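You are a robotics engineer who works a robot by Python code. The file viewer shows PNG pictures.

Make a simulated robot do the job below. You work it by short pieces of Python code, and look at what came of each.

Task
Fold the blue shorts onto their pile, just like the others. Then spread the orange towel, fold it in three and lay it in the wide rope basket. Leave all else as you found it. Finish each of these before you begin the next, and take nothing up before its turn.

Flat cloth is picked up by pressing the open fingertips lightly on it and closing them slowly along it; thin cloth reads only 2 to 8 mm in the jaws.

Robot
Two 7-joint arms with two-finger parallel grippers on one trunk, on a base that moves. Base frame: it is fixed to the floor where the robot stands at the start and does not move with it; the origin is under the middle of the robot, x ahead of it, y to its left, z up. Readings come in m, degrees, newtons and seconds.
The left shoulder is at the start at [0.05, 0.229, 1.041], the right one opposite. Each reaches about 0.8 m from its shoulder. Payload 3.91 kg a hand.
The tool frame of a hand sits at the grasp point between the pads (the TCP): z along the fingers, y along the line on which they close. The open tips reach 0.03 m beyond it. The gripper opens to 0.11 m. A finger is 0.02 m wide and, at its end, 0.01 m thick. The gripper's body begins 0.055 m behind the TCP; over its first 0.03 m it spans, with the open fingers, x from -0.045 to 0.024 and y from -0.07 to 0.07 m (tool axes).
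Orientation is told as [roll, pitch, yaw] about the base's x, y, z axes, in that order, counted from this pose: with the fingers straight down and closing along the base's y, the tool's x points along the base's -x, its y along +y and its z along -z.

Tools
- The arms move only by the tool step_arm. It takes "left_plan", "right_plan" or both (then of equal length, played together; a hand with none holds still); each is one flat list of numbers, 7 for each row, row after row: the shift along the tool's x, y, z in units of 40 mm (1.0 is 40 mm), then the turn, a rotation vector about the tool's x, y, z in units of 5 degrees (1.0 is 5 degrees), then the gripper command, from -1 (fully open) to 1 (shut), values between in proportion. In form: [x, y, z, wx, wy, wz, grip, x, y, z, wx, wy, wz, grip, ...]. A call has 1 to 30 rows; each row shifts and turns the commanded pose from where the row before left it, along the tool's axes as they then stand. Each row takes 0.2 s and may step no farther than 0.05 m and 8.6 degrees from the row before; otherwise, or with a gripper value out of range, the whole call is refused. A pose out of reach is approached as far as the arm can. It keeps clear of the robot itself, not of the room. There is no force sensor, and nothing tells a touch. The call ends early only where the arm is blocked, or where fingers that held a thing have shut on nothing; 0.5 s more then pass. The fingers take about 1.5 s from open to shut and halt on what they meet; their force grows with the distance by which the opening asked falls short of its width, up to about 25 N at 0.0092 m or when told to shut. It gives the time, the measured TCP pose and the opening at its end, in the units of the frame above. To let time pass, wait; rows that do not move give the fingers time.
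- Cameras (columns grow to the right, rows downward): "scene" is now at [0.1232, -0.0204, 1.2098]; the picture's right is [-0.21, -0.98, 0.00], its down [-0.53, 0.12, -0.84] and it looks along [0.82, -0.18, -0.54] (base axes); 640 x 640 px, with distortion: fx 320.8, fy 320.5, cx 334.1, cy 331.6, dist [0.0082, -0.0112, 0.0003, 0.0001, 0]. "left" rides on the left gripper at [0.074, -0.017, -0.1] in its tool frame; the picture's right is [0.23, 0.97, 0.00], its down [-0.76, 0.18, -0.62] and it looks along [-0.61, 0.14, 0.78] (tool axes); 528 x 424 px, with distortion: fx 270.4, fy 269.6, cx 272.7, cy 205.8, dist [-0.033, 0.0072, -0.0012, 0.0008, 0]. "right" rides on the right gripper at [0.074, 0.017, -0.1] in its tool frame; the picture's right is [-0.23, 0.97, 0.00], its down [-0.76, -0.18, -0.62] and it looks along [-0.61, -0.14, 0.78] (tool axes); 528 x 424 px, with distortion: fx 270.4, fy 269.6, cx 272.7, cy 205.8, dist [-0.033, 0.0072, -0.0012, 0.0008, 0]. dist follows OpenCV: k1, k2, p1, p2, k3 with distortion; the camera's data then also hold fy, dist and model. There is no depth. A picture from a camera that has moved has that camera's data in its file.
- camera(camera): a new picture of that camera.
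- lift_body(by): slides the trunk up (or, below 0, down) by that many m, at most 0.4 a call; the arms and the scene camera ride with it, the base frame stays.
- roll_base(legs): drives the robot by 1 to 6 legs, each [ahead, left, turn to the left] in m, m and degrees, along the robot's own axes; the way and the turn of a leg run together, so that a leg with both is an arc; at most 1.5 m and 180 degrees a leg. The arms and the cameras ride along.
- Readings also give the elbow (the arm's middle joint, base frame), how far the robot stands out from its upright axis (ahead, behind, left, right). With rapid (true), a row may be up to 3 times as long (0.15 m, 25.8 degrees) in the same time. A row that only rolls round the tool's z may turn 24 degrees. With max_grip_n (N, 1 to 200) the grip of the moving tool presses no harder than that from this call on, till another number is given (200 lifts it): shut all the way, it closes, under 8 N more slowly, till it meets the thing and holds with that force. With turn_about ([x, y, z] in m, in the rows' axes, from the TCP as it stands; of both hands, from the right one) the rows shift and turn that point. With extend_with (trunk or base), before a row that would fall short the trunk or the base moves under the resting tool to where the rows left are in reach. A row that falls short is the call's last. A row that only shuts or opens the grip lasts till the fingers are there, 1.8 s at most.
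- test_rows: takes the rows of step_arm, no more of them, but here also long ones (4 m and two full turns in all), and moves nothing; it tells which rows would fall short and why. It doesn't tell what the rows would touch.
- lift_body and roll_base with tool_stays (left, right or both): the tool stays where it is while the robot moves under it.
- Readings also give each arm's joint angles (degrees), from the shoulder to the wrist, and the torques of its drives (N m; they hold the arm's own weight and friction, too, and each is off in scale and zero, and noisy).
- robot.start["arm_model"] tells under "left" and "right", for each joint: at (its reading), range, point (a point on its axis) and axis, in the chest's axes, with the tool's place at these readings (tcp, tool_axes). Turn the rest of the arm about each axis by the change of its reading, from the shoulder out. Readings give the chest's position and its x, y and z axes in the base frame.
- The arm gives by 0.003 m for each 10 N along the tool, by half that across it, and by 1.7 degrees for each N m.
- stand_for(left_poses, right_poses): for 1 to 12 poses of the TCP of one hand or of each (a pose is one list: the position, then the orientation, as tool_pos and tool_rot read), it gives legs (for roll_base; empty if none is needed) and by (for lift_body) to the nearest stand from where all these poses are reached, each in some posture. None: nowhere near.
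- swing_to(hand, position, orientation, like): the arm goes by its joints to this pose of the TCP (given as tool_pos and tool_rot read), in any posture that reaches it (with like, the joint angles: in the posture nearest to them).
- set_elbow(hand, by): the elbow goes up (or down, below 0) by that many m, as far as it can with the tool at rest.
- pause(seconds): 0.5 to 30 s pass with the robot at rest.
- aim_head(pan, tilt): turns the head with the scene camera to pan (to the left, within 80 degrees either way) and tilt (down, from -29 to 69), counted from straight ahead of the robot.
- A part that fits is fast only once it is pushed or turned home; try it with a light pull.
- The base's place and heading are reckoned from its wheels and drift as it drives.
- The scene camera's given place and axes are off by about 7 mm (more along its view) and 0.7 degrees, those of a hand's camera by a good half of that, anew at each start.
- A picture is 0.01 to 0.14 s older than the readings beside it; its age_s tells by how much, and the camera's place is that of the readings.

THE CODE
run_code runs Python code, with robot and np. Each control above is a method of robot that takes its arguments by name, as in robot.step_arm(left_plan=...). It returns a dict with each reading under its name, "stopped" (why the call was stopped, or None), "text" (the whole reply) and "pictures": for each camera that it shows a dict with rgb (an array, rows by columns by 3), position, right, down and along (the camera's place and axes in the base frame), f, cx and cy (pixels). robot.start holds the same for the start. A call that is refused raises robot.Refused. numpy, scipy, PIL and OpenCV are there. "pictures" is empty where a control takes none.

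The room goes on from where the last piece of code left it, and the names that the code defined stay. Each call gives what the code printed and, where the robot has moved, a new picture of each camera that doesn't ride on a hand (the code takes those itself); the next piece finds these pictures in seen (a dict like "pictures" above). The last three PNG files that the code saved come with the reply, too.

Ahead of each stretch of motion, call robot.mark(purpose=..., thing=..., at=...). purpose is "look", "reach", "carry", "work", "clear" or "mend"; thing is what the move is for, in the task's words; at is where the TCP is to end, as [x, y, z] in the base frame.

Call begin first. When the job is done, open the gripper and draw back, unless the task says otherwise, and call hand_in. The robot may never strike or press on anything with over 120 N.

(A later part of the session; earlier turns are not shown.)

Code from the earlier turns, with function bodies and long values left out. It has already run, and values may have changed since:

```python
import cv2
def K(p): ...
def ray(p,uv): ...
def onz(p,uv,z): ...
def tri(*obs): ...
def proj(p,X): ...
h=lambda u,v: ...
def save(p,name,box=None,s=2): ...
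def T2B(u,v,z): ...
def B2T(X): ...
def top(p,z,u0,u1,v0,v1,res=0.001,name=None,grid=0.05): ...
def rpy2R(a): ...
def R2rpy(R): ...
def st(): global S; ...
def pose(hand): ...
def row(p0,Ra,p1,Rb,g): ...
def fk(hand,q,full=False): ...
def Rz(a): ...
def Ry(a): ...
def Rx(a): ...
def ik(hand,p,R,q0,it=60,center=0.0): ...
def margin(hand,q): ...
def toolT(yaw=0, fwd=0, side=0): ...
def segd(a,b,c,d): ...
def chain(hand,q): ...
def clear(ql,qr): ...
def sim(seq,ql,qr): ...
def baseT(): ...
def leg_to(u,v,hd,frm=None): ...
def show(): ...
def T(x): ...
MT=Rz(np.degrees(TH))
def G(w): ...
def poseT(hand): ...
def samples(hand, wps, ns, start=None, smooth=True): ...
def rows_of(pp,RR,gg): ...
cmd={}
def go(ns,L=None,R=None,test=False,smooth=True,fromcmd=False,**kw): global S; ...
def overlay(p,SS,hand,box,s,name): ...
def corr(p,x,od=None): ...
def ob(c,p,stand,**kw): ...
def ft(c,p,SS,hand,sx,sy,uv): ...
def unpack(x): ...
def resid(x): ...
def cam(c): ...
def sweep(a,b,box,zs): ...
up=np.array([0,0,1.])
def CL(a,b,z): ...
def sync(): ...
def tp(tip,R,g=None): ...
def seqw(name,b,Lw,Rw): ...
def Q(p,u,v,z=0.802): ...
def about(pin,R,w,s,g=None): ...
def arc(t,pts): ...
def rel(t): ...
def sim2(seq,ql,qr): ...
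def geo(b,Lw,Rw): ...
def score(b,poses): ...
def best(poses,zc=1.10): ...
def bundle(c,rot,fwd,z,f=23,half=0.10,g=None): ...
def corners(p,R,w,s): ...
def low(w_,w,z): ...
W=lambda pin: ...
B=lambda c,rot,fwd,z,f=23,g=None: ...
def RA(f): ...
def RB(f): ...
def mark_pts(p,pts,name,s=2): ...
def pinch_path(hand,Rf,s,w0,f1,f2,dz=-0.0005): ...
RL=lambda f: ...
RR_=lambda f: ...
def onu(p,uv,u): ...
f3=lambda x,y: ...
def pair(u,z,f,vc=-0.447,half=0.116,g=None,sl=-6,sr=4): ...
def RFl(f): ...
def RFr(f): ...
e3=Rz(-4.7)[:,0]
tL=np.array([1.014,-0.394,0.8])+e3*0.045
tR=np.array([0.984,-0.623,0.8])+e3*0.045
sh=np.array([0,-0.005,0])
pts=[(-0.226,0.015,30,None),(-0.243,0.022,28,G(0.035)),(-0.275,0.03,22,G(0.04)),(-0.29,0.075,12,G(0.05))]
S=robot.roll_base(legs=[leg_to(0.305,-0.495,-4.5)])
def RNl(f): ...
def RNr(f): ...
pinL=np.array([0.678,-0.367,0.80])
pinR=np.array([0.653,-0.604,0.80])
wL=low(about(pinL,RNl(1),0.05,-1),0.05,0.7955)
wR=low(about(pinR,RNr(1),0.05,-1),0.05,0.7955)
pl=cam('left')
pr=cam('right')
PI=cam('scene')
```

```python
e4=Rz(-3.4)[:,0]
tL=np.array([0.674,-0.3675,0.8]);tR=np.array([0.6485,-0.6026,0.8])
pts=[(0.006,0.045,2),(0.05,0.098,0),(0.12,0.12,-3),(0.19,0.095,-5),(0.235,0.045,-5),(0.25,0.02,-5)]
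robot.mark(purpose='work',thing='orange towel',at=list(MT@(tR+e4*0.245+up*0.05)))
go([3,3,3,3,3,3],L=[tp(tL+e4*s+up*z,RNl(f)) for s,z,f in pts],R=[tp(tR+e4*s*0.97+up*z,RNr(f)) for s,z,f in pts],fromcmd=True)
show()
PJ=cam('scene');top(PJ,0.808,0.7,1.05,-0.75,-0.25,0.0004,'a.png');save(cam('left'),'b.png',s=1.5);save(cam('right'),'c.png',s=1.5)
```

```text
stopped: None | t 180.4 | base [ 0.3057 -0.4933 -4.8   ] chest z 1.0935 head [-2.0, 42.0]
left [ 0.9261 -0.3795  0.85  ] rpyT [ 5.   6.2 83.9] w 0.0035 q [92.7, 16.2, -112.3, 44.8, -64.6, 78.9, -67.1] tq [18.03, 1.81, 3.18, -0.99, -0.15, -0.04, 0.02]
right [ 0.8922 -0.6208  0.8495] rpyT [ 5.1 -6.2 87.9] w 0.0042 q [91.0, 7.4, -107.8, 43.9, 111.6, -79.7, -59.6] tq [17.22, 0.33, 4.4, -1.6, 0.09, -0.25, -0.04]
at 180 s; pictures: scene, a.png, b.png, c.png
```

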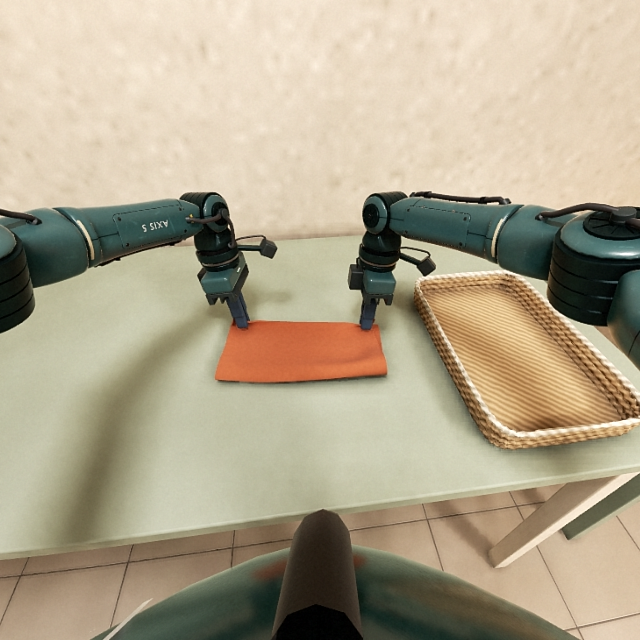

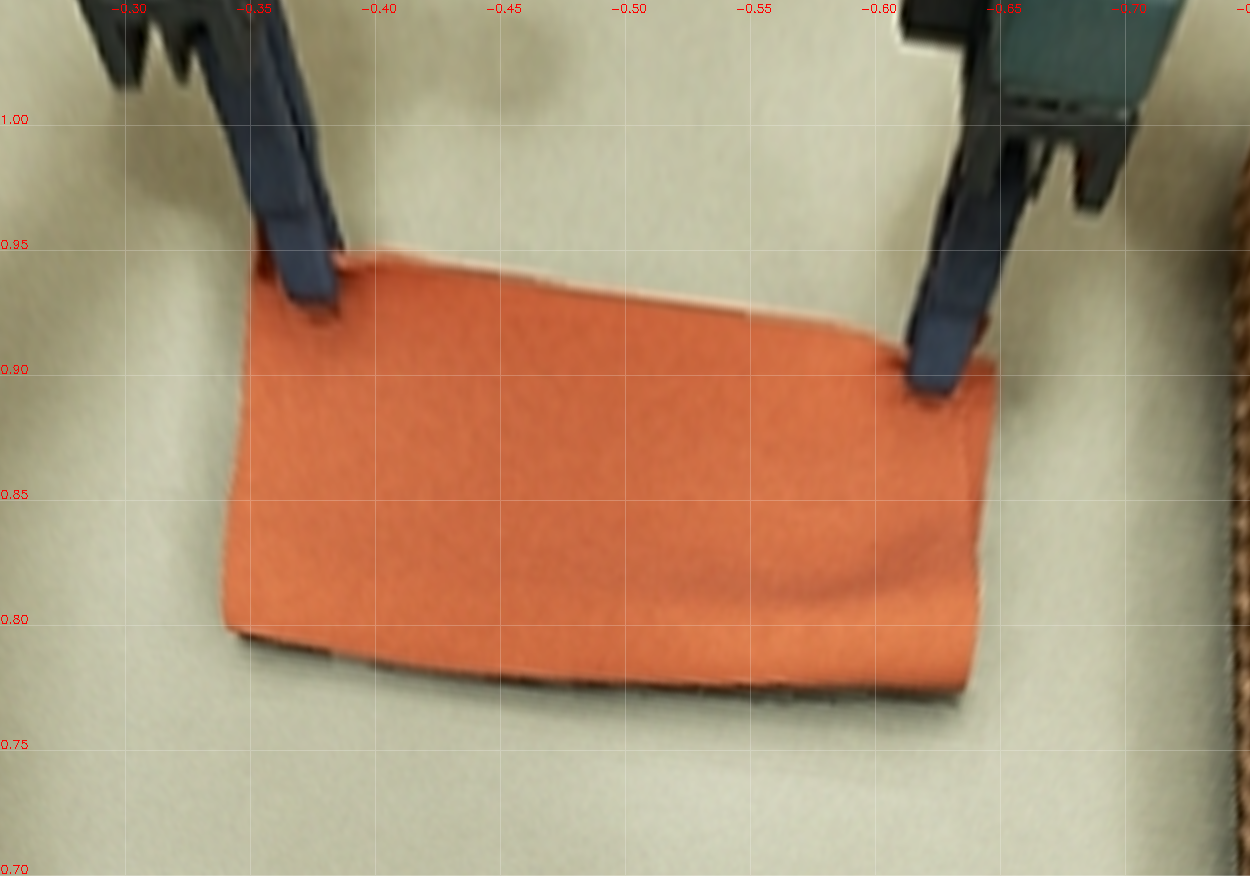

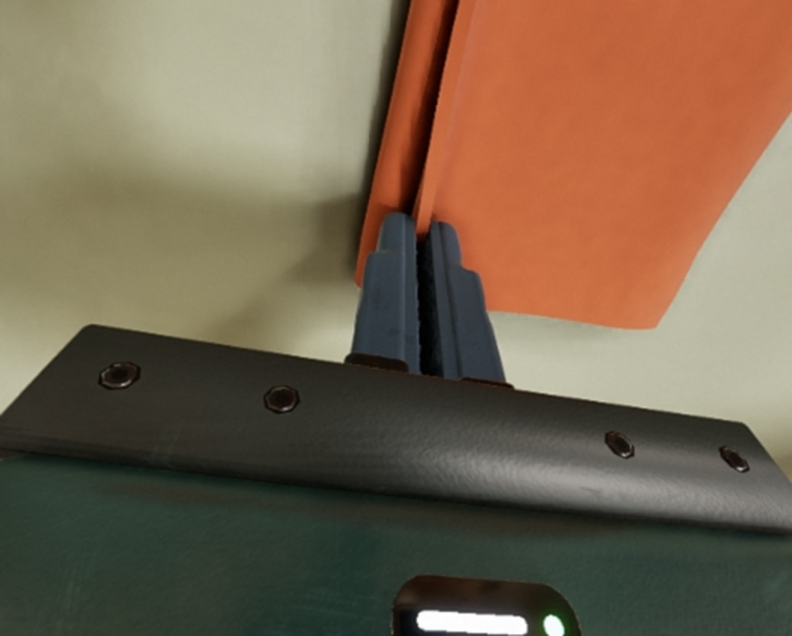

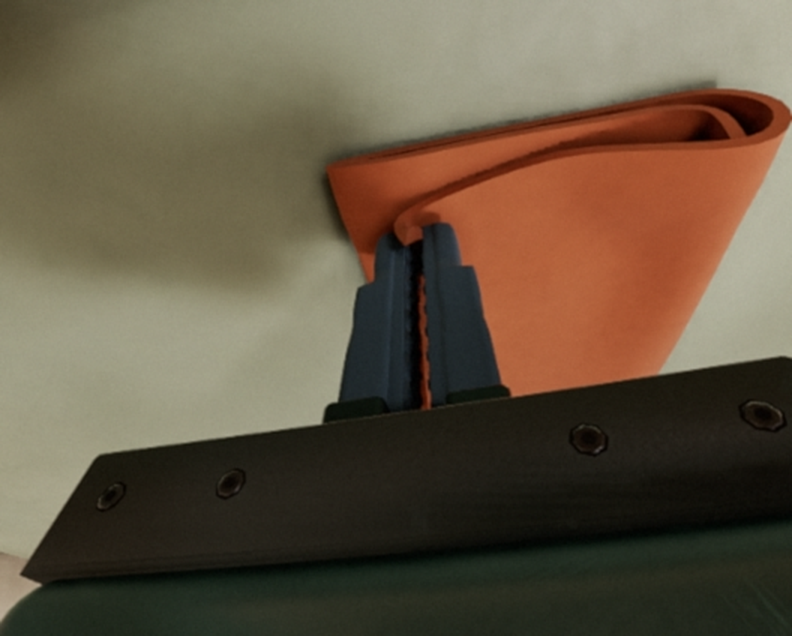

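```python
eL=tL+e4*0.25+np.array([-0.001,-0.004,0]);eR=tR+e4*0.25*0.97+np.array([-0.014,-0.005,0])
go([3],L=[tp(eL+up*0.018,RNl(-5))],R=[tp(eR+up*0.018,RNr(-5))],fromcmd=True)
robot.mark(purpose='clear',thing='orange towel',at=list(MT@(eR+up*0.12)))
pts=[(0.014,0.02,0,G(0.032)),(0.035,0.028,8,G(0.035)),(0.02,0.085,6,G(0.05))]
go([3,2,3],L=[tp(eL+e4*s+up*z,RNl(f),g) for s,z,f,g in pts],R=[tp(eR+e4*s+up*z,RNr(f),g) for s,z,f,g in pts],fromcmd=True)
show()
PJ=cam('scene');top(PJ,0.808,0.55,1.15,-1.1,-0.25,0.0006,'a.png');save(cam('left'),'b.png',s=1.5);save(cam('right'),'c.png',s=1.5)
```

```text
stopped: None | t 183.5 | base [ 0.3057 -0.4933 -4.8   ] chest z 1.0936 head [-2.0, 42.0]
left [ 0.9393 -0.3842  0.915 ] rpyT [-6.   5.9 84.2] w 0.0502 q [102.1, 21.2, -114.0, 57.5, -67.7, 71.9, -59.0] tq [17.35, 0.05, 4.03, -1.16, 0.22, 0.0, -0.08]
right [ 0.8933 -0.6264  0.9141] rpyT [-5.8 -6.  88.2] w 0.0499 q [101.1, 15.5, -109.7, 62.3, 108.2, -72.3, -49.5] tq [16.49, 0.14, 5.69, -1.91, 0.05, 0.04, -0.04]
at 183 s; pictures: scene, a.png, b.png, c.png
```

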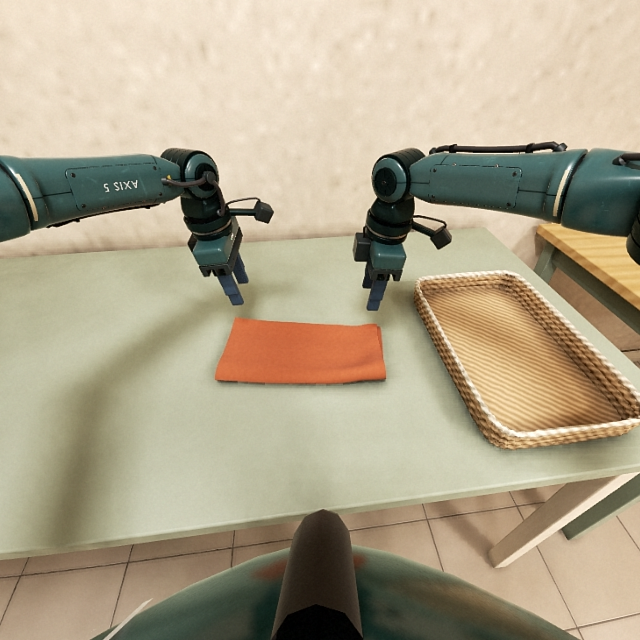

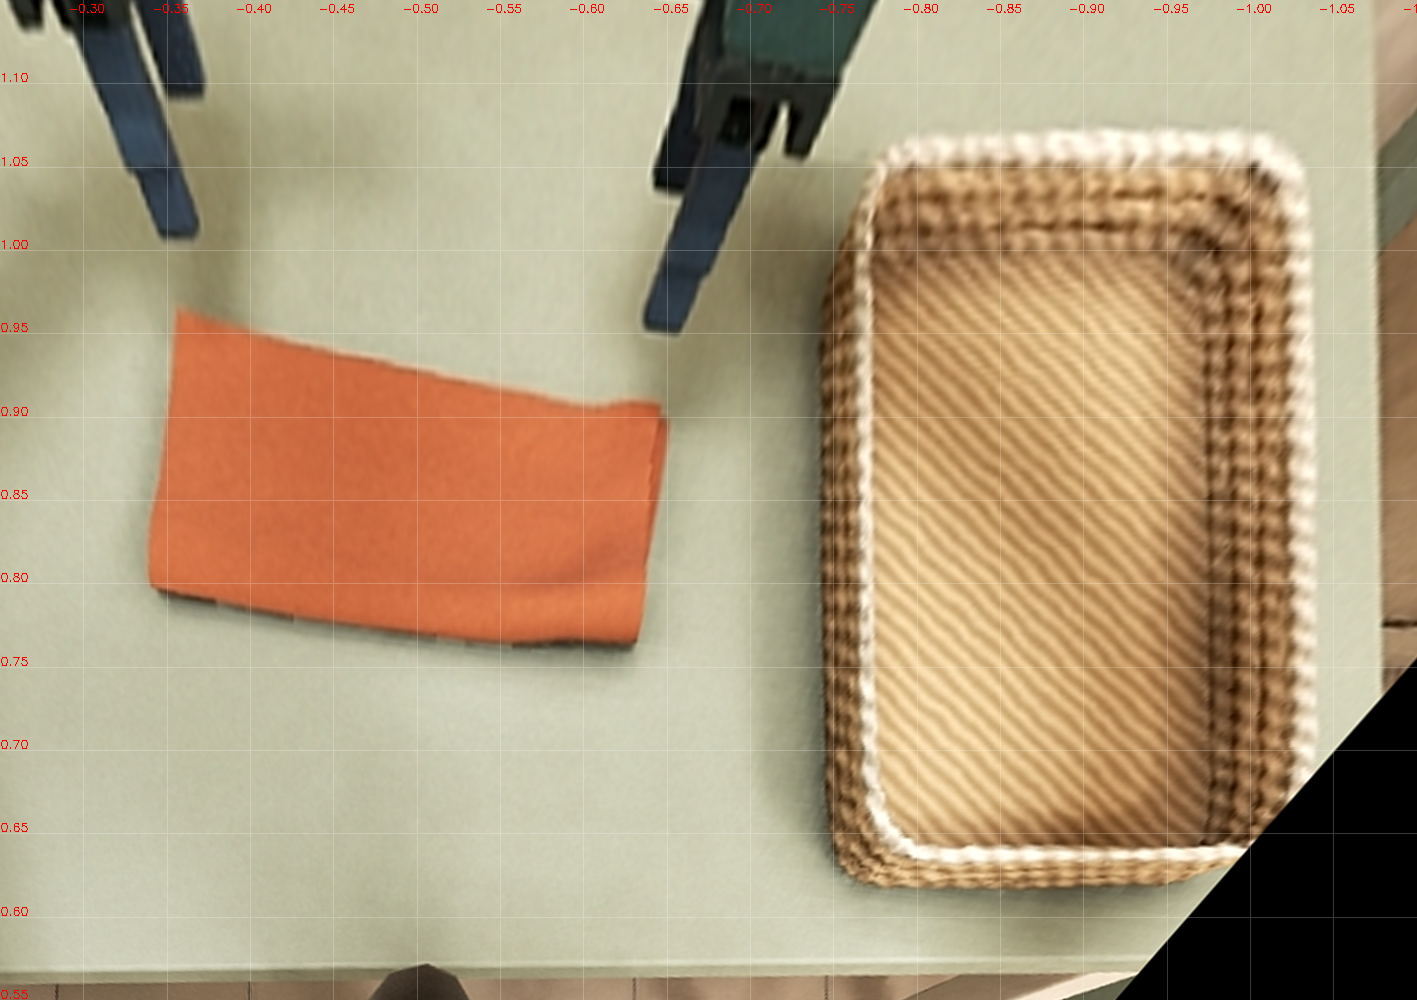

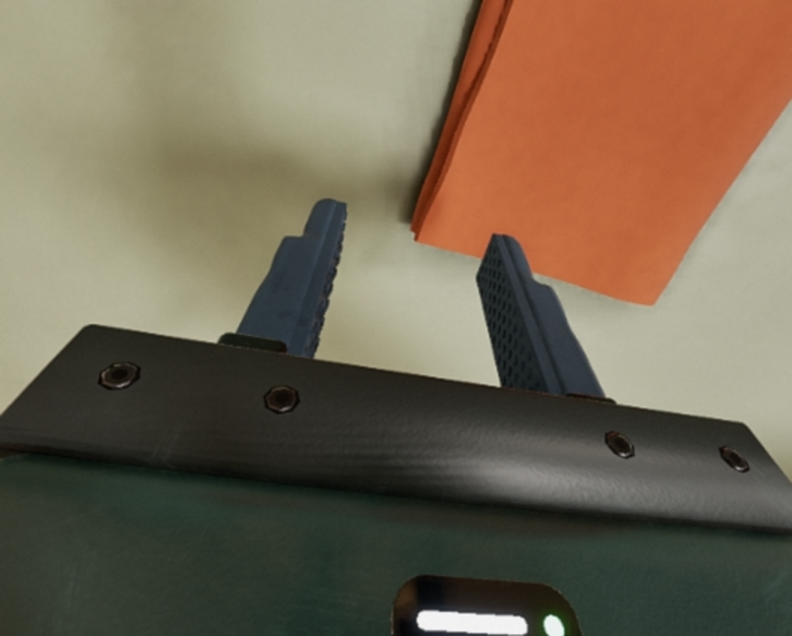

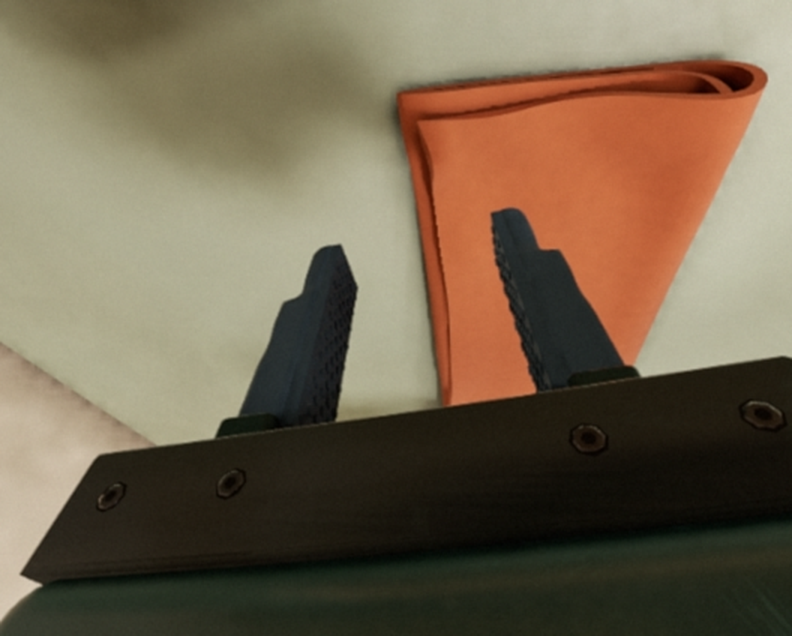

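```python
def REl(t,rot=0): return Rz(-7.7+rot)@toolT(180,0,-t)
def REr(t,rot=0): return Rz(-7.7+rot)@toolT(180,0,t)
pinL=np.array([0.871,-0.383,0.807]);pinR=np.array([0.839,-0.605,0.807])
wL=low(about(pinL,REl(7),0.055,1),0.055,0.7965);wR=low(about(pinR,REr(7),0.055,-1),0.055,0.7965)
def ham(c,rot,z,t=12,half=0.117,g=None):
    d=Rz(-7.7+rot)[:,1]*half;c=np.array([c[0],c[1],z]);return tp(c+d,REl(t,rot),g),tp(c-d,REr(t,rot),g)
ql=np.array(S['left_joint angles']);qr=np.array(S['right_joint angles'])
b0=(0.306,-0.493,-4.8,1.093);b1=(0.372,-0.68,-30,1.093)
sim2([('half',b0,(tp([0.9,-0.37,0.87],toolT(130)),tp([0.86,-0.62,0.87],toolT(130)))),('pick',b0,(wL,wR)),('lift',b0,ham((0.82,-0.48),-28,0.95)),('lift',b0,ham((0.79,-0.473),-57,0.96)),('in',b1,ham((0.82,-0.867),-82.3,0.82))],ql,qr)
robot.mark(purpose='reach',thing='orange towel',at=list(MT@wR[0]))
go([12],L=[(wL[0]+up*0.045,wL[1],wL[2])],R=[(wR[0]+up*0.045,wR[1],wR[2])],fromcmd=True)
show()
pl=cam('left');pr=cam('right')
mark_pts(pl,list(corners(wL[0],wL[1],0.055,1))+list(corners(wL[0],wL[1],0.055,-1)),'a.png')
mark_pts(pr,list(corners(wR[0],wR[1],0.055,1))+list(corners(wR[0],wR[1],0.055,-1)),'b.png')
```

```text
half L e=0.000 q=[  99   25 -108   66  -76   81   -7] m=34 R e=0.000 q=[ 95  16 -99  66  97 -85 -85] m=30 clear=0.253
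     elbows [ 0.6702 -0.1813  1.1342] [ 0.6331 -0.8158  1.1144]
pick L e=0.000 q=[  89   33 -102   74  -81   73   36] m=42 R e=0.000 q=[  83   25  -93   76   90  -77 -126] m=38 clear=0.286
     elbows [ 0.6562 -0.1373  1.0838] [ 0.6136 -0.8618  1.0585]
lift L e=0.000 q=[101  25 -96  59 -69  93   3] m=22 R e=0.000 q=[ 98  30 -87 103  96 -84 -75] m=31 clear=0.246
     elbows [ 0.6677 -0.1782  1.1442] [ 0.6004 -0.8841  1.1348]
lift L e=0.000 q=[101  12 -99  42 -67 100 -29] m=15 R e=0.000 q=[106  21 -91 114  95 -83 -27] m=30 clear=0.246
     elbows [ 0.6797 -0.2499  1.1504] [ 0.6124 -0.8417  1.1763]
in L e=0.000 q=[ 88  13 -99  43 -74  88 -30] m=27 R e=0.000 q=[  90   20 -101  115   74  -75  -22] m=29 clear=0.246
     elbows [ 0.8194 -0.6179  1.0768] [ 0.5164 -1.1269  1.0898]
stopped: None | t 186.4 | base [ 0.3058 -0.4933 -4.8   ] chest z 1.0944 head [-2.0, 42.0]
left [ 0.8749 -0.3523  0.8758] rpyT [  7.    0.2 172.2] w 0.056 q [107.2, 29.6, -125.6, 75.7, -61.2, 64.9, 31.7] tq [15.28, -0.31, 4.61, -1.31, 0.16, 0.06, -0.12]
right [ 0.8341 -0.6359  0.8757] rpyT [ -6.9  -0.1 172.3] w 0.056 q [95.8, 24.4, -104.8, 77.6, 102.1, -73.6, -126.3] tq [16.21, 0.44, 6.14, -0.94, 0.06, 0.12, 0.04]
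at 186 s; pictures: scene, a.png, b.png
```

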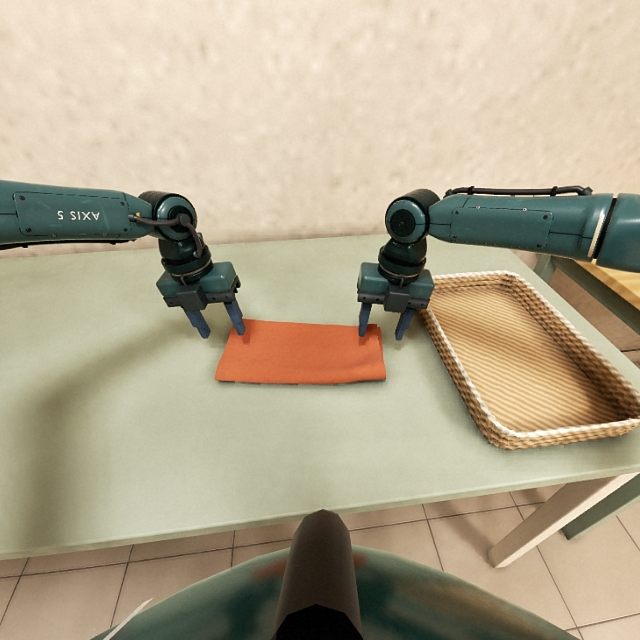

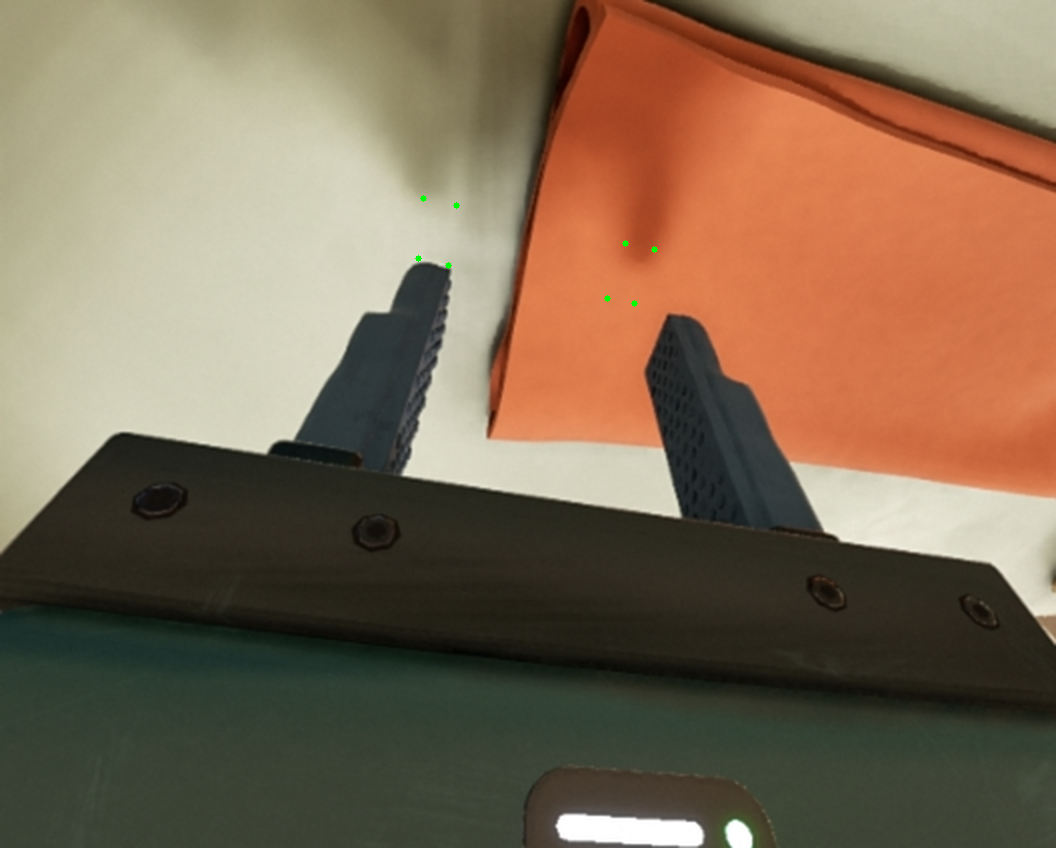

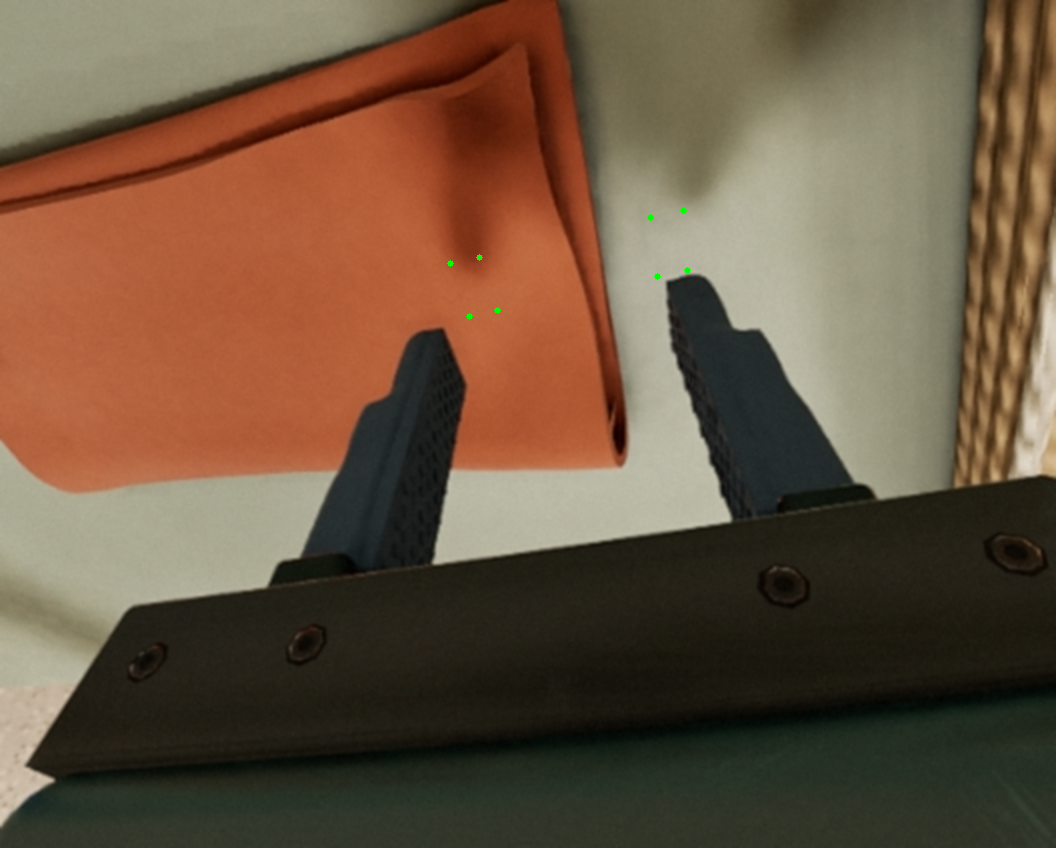

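```python
pinL=np.array([0.8705,-0.387,0.807]);pinR=np.array([0.839,-0.604,0.807])
wL=low(about(pinL,REl(6),0.056,1),0.056,0.7965);wR=low(about(pinR,REr(6),0.056,-1),0.056,0.7965)
go([4],L=[wL],R=[wR],fromcmd=True);show();print(wL[0],wR[0])
def pp(hand,Rf,s):
    pin=cmd[hand][0]+cmd[hand][1]@np.array([0,s*0.028,0.03])
    return [about(pin,Rf(8),0.042,s),about(pin,Rf(10),0.026,s),about(pin+up*0.001,Rf(10),0.011,s,G(0.006)),(None,None,1),(None,None,1)]
go([3,3,3,1,2],L=pp('left',REl,1),R=pp('right',REr,-1),fromcmd=True,smooth=False)
show()
save(cam('left'),'a.png',s=1.5);save(cam('right'),'b.png',s=1.5);save(cam('scene'),'c.png',(170,260,450,420),4)
```

```text
stopped: None | t 187.7 | base [ 0.3057 -0.4933 -4.8   ] chest z 1.0937 head [-2.0, 42.0]
left [ 0.8741 -0.3559  0.8334] rpyT [  6.2   0.3 172.2] w 0.056 q [101.3, 28.6, -124.1, 74.2, -65.6, 62.3, 33.1] tq [13.24, 0.36, 3.55, -0.24, 0.06, -0.2, -0.06]
right [ 0.8345 -0.6346  0.8331] rpyT [ -6.2   0.1 172.2] w 0.0557 q [92.4, 22.8, -107.6, 75.8, 100.2, -69.4, -126.4] tq [13.52, -0.57, 4.46, -0.72, -0.07, 0.07, 0.06]
[ 0.8747 -0.3563  0.8303] [ 0.8348 -0.6347  0.8303]
stopped: None | t 195.3 | base [ 0.3057 -0.4933 -4.8   ] chest z 1.0935 head [-2.0, 42.0]
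left [ 0.8715 -0.3763  0.8386] rpyT [ 10.   -0.1 172.5] w 0.0083 q [100.4, 28.3, -121.7, 73.8, -63.4, 61.9, 32.9] tq [11.21, -0.42, 2.54, -0.39, -0.14, -0.21, -0.05]
right [ 0.8377 -0.6145  0.8358] rpyT [-10.1   0.3 172.3] w 0.009 q [91.0, 22.0, -105.3, 75.0, 100.9, -67.6, -126.7] tq [13.17, -0.65, 4.9, -0.07, 0.19, 0.26, 0.01]
at 195 s; pictures: scene, a.png, b.png, c.png
```

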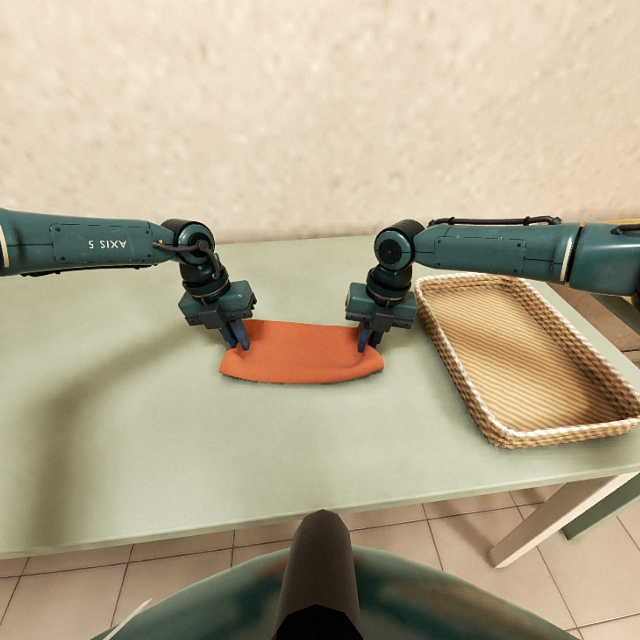

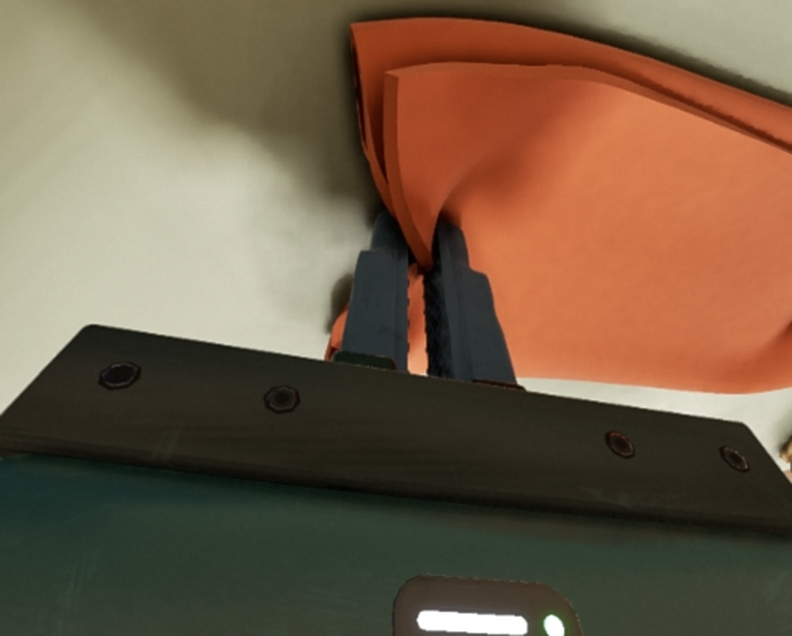

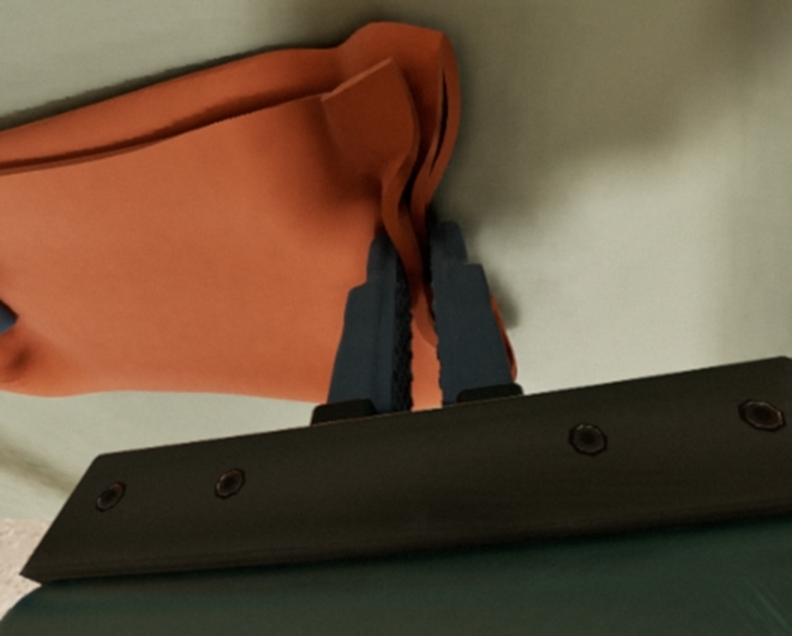

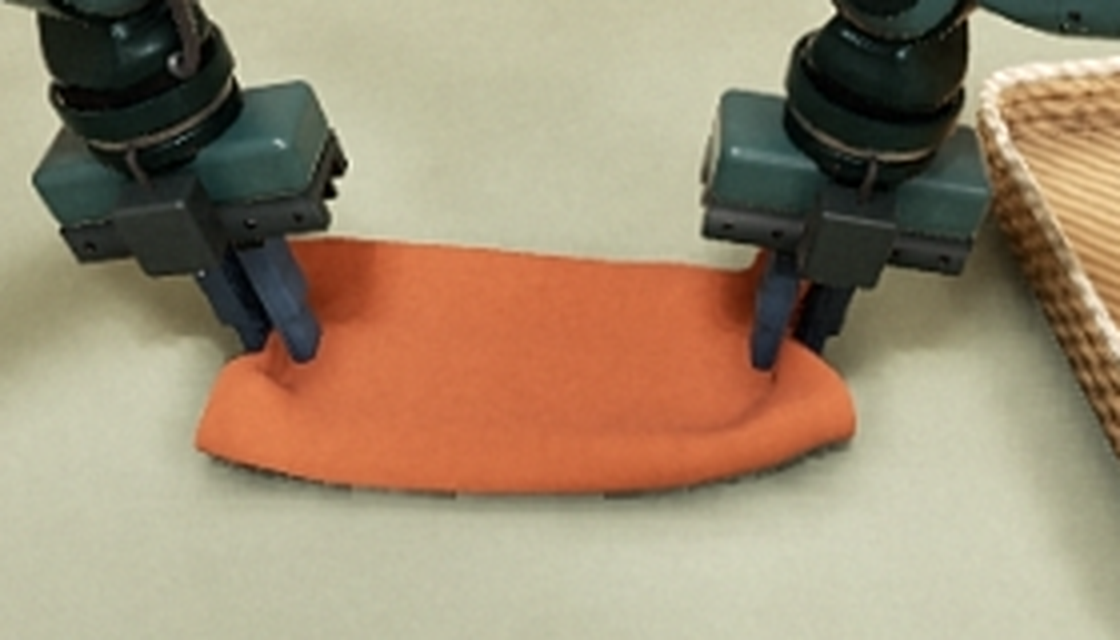

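```python
robot.mark(purpose='carry',thing='orange towel',at=list(T2B(0.70,-0.867,0.85)))
ws=[ham((0.855,-0.495),-0.4,0.84,12,0.1145),ham((0.845,-0.49),-5,0.90,15,0.1145)]
go([3,3],L=[w[0] for w in ws],R=[w[1] for w in ws],fromcmd=True)
show()
save(cam('left'),'a.png',s=1.5);save(cam('right'),'b.png',s=1.5);save(cam('scene'),'c.png',(150,220,450,420),4)
```

```text
stopped: None | t 197.0 | base [ 0.3057 -0.4933 -4.8   ] chest z 1.0942 head [-2.0, 42.0]
left [ 0.8714 -0.371   0.9288] rpyT [ 14.8   0.1 167.5] w 0.0064 q [107.1, 32.6, -115.6, 74.7, -58.0, 71.6, 25.9] tq [15.34, -0.02, 4.58, -1.2, 0.27, -0.03, -0.09]
right [ 0.8177 -0.6094  0.9289] rpyT [-15.    0.  167.3] w 0.0083 q [100.2, 28.0, -101.6, 85.3, 106.5, -70.7, -117.8] tq [14.78, -0.05, 6.96, -1.11, 0.19, 0.06, -0.02]
at 197 s; pictures: scene, a.png, b.png, c.png
```

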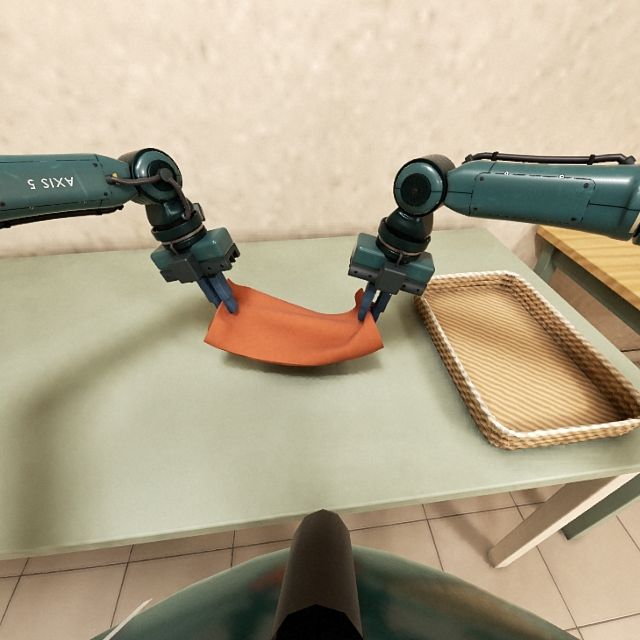

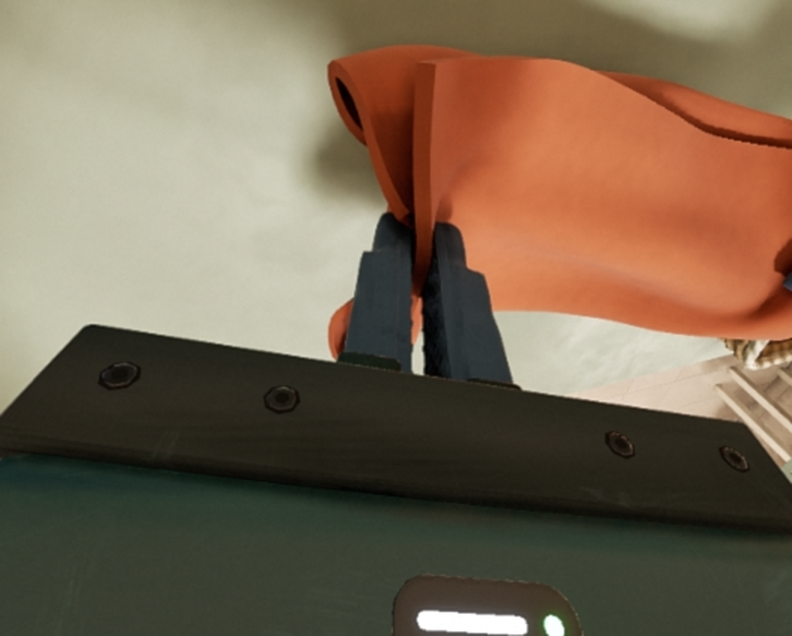

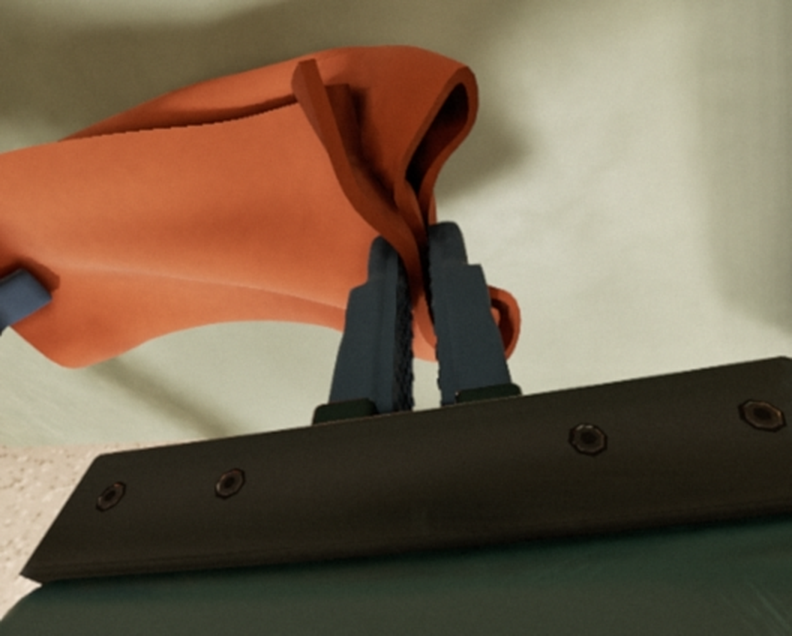

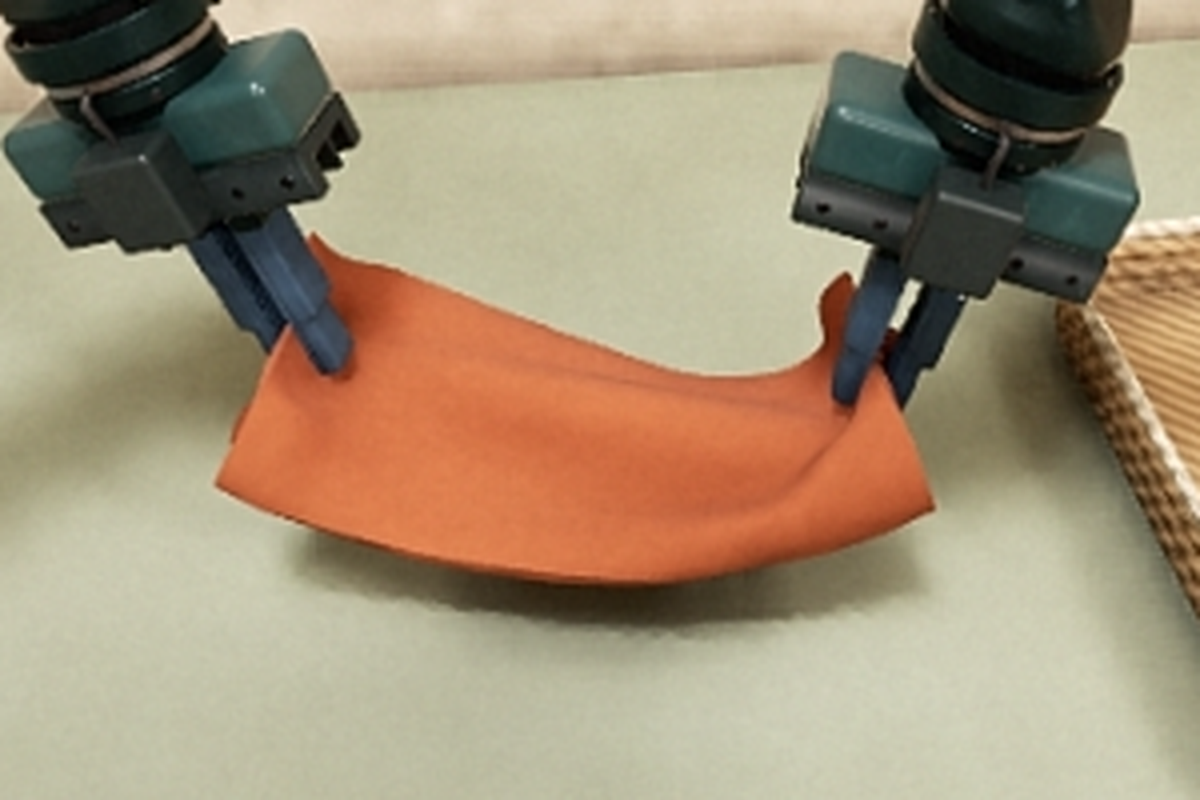

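```python
ws=[ham((0.82,-0.485),-28,0.935,15,0.1145),ham((0.79,-0.475),-57,0.945,13,0.1145)]
go([7,8],L=[w[0] for w in ws],R=[w[1] for w in ws],fromcmd=True)
S=robot.roll_base(legs=[leg_to(0.37,-0.68,-30)]);sync()
show()
PK=cam('scene');PKl=cam('left');PKr=cam('right')
save(PKl,'a.png',s=2);save(PKr,'b.png',s=2);top(PK,0.805,0.55,1.15,-1.1,-0.6,0.0006,'c.png');
```

```text
stopped: None | t 203.2 | base [  0.3674  -0.6831 -29.1   ] chest z 1.0929 head [-2.0, 42.0]
left [ 0.9383 -0.8593  0.974 ] rpyT [13.1 -0.2 91.4] w 0.0051 q [103.0, 11.3, -107.8, 42.6, -59.1, 96.1, -29.9] tq [17.58, 0.48, 3.07, -1.23, 0.16, 0.27, -0.16]
right [ 0.6963 -0.8643  0.9742] rpyT [-13.2   0.   91.4] w 0.007 q [117.5, 19.8, -104.4, 115.4, 99.9, -69.2, -27.2] tq [12.02, 0.98, 5.75, -2.33, -0.14, 0.06, -0.02]
at 203 s; pictures: scene, a.png, b.png, c.png
```

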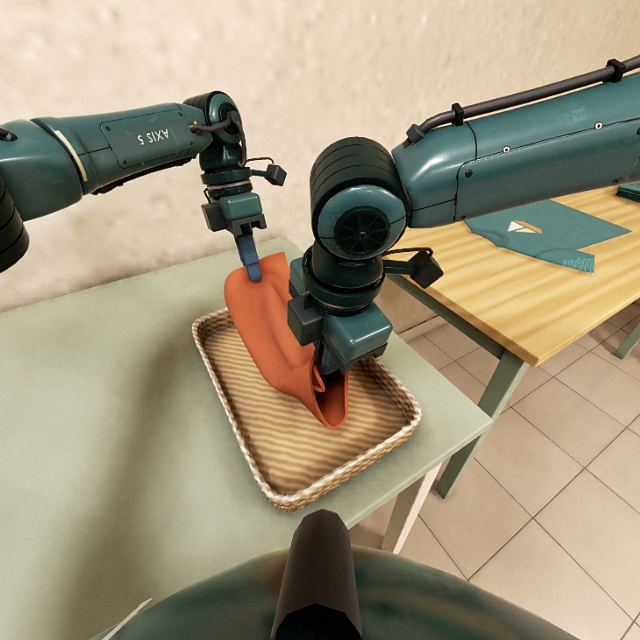

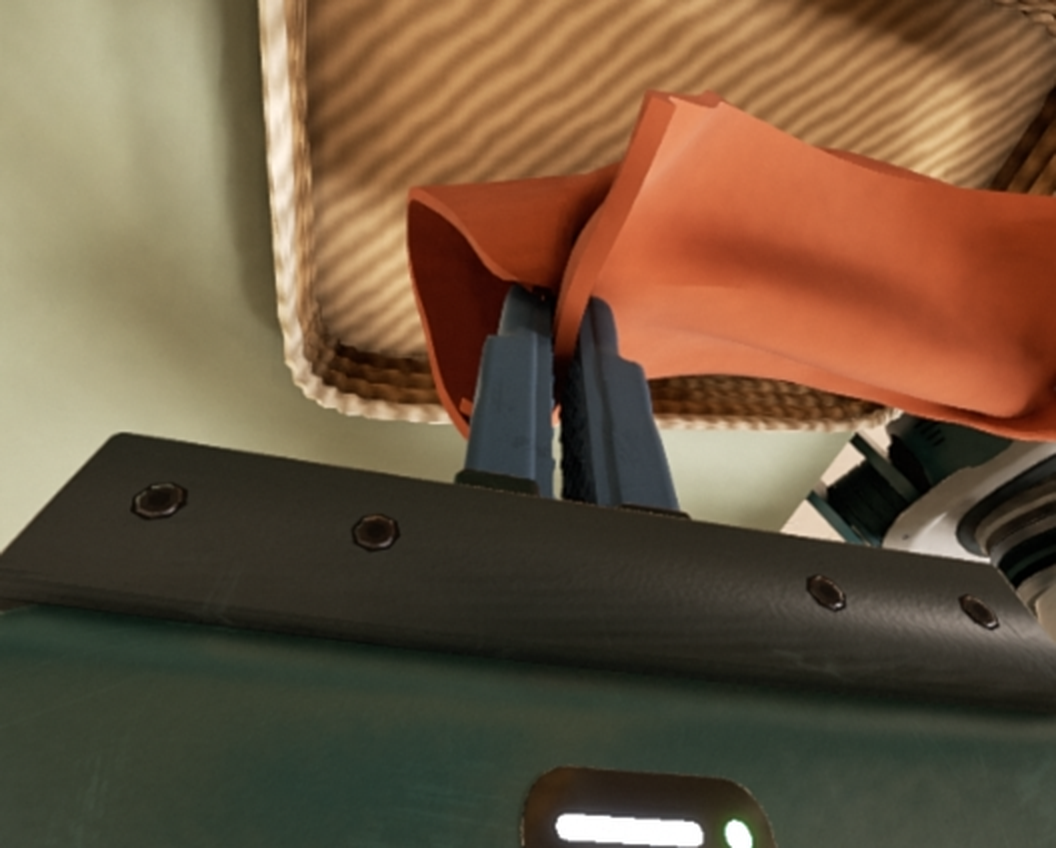

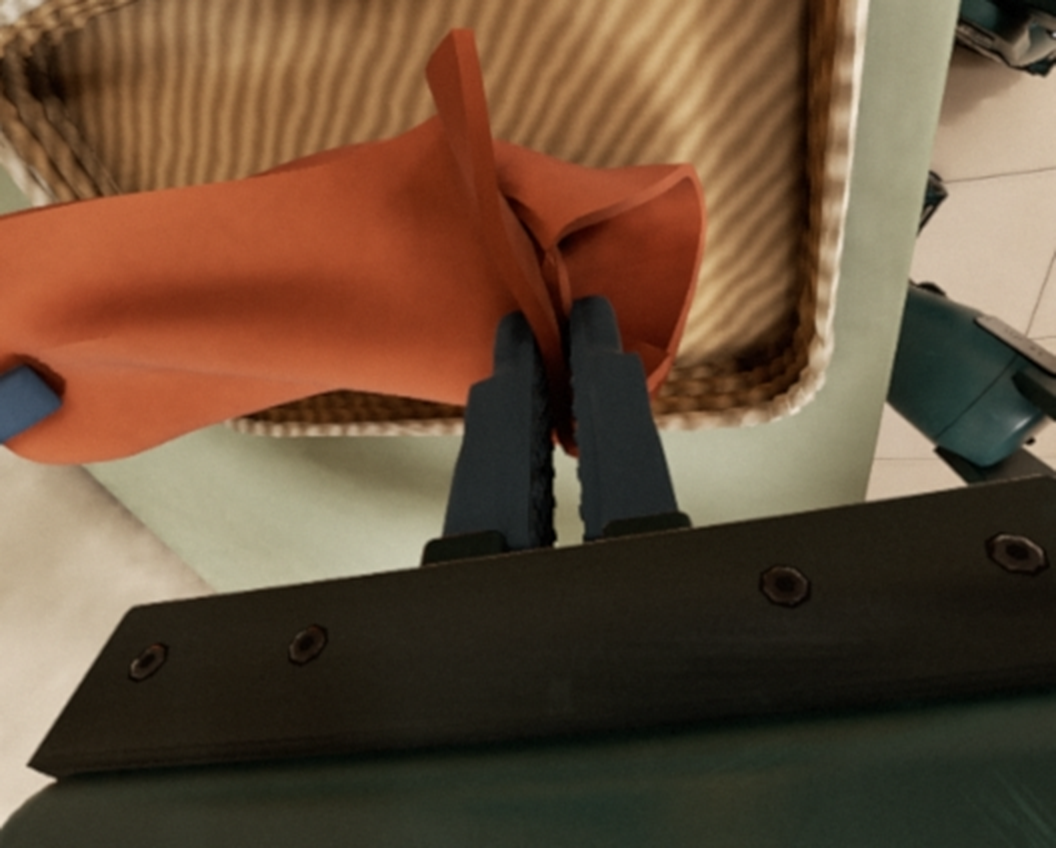

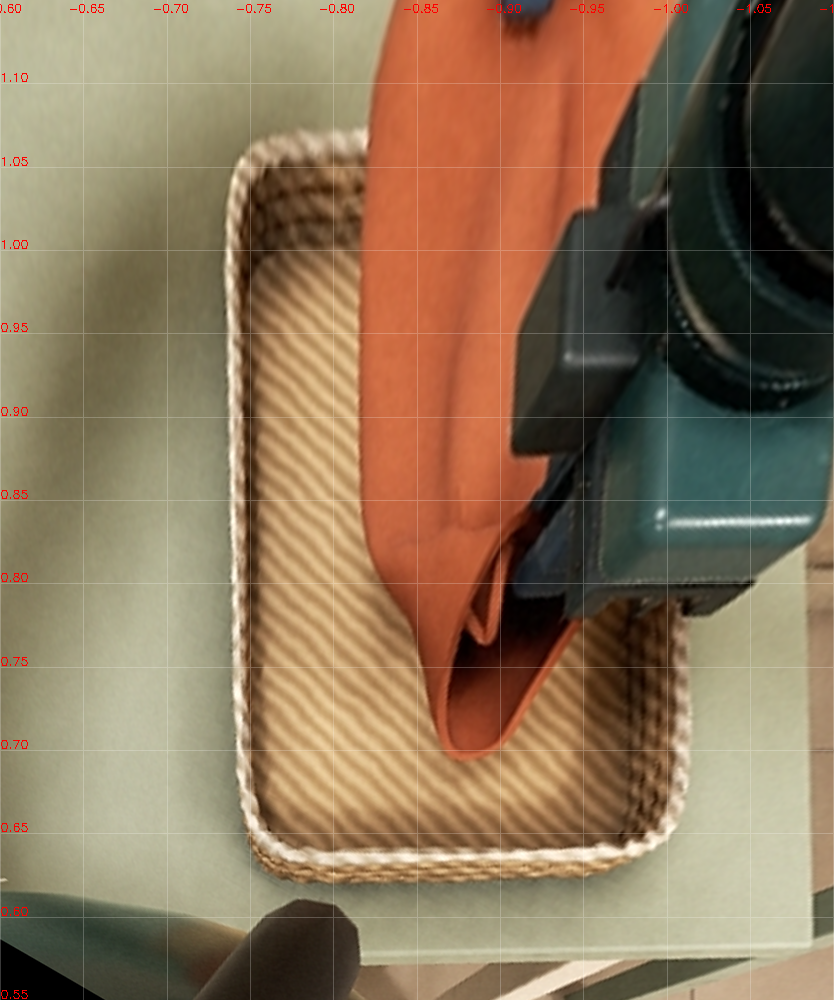

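```python
PK=cam('scene');PKl=cam('left');PKr=cam('right')
save(PK,'a.png',(190,220,430,520),5)
zs=np.arange(0.79,0.83,0.001)
def sweep2(a,b,box,zs):
    out=[]
    for z in zs:
        A=top(a,z,*box,0.0005,grid=0).astype('f4').mean(2);B_=top(b,z,*box,0.0005,grid=0).astype('f4').mean(2)
        f=lambda I:cv2.GaussianBlur(I,(0,0),2)-cv2.GaussianBlur(I,(0,0),14)
        A=f(A)[10:-10,10:-10];B_=f(B_)[10:-10,10:-10];out.append((A*B_).sum()/np.sqrt((A*A).sum()*(B_*B_).sum()))
    return np.round(out,2)
print(sweep2(PKl,PKr,(0.78,0.88,-0.965,-0.915),zs))
top(PKl,0.805,0.75,1.08,-1.02,-0.7,0.0004,'b.png');top(PKr,0.805,0.58,0.91,-1.02,-0.7,0.0004,'c.png');
print(S['left_grip_width'],S['right_grip_width'])
```

```text
[-0.03 -0.09 -0.11 -0.09 -0.04  0.03  0.12  0.21  0.27  0.29  0.27  0.2
  0.11  0.01 -0.07 -0.12 -0.13 -0.08 -0.    0.1   0.19  0.24  0.26  0.22
  0.14  0.04 -0.05 -0.11 -0.12 -0.07  0.03  0.14  0.23  0.28  0.27  0.19
  0.08 -0.03 -0.11 -0.13]
0.0051 0.007
at 205 s; pictures: a.png, b.png, c.png
```

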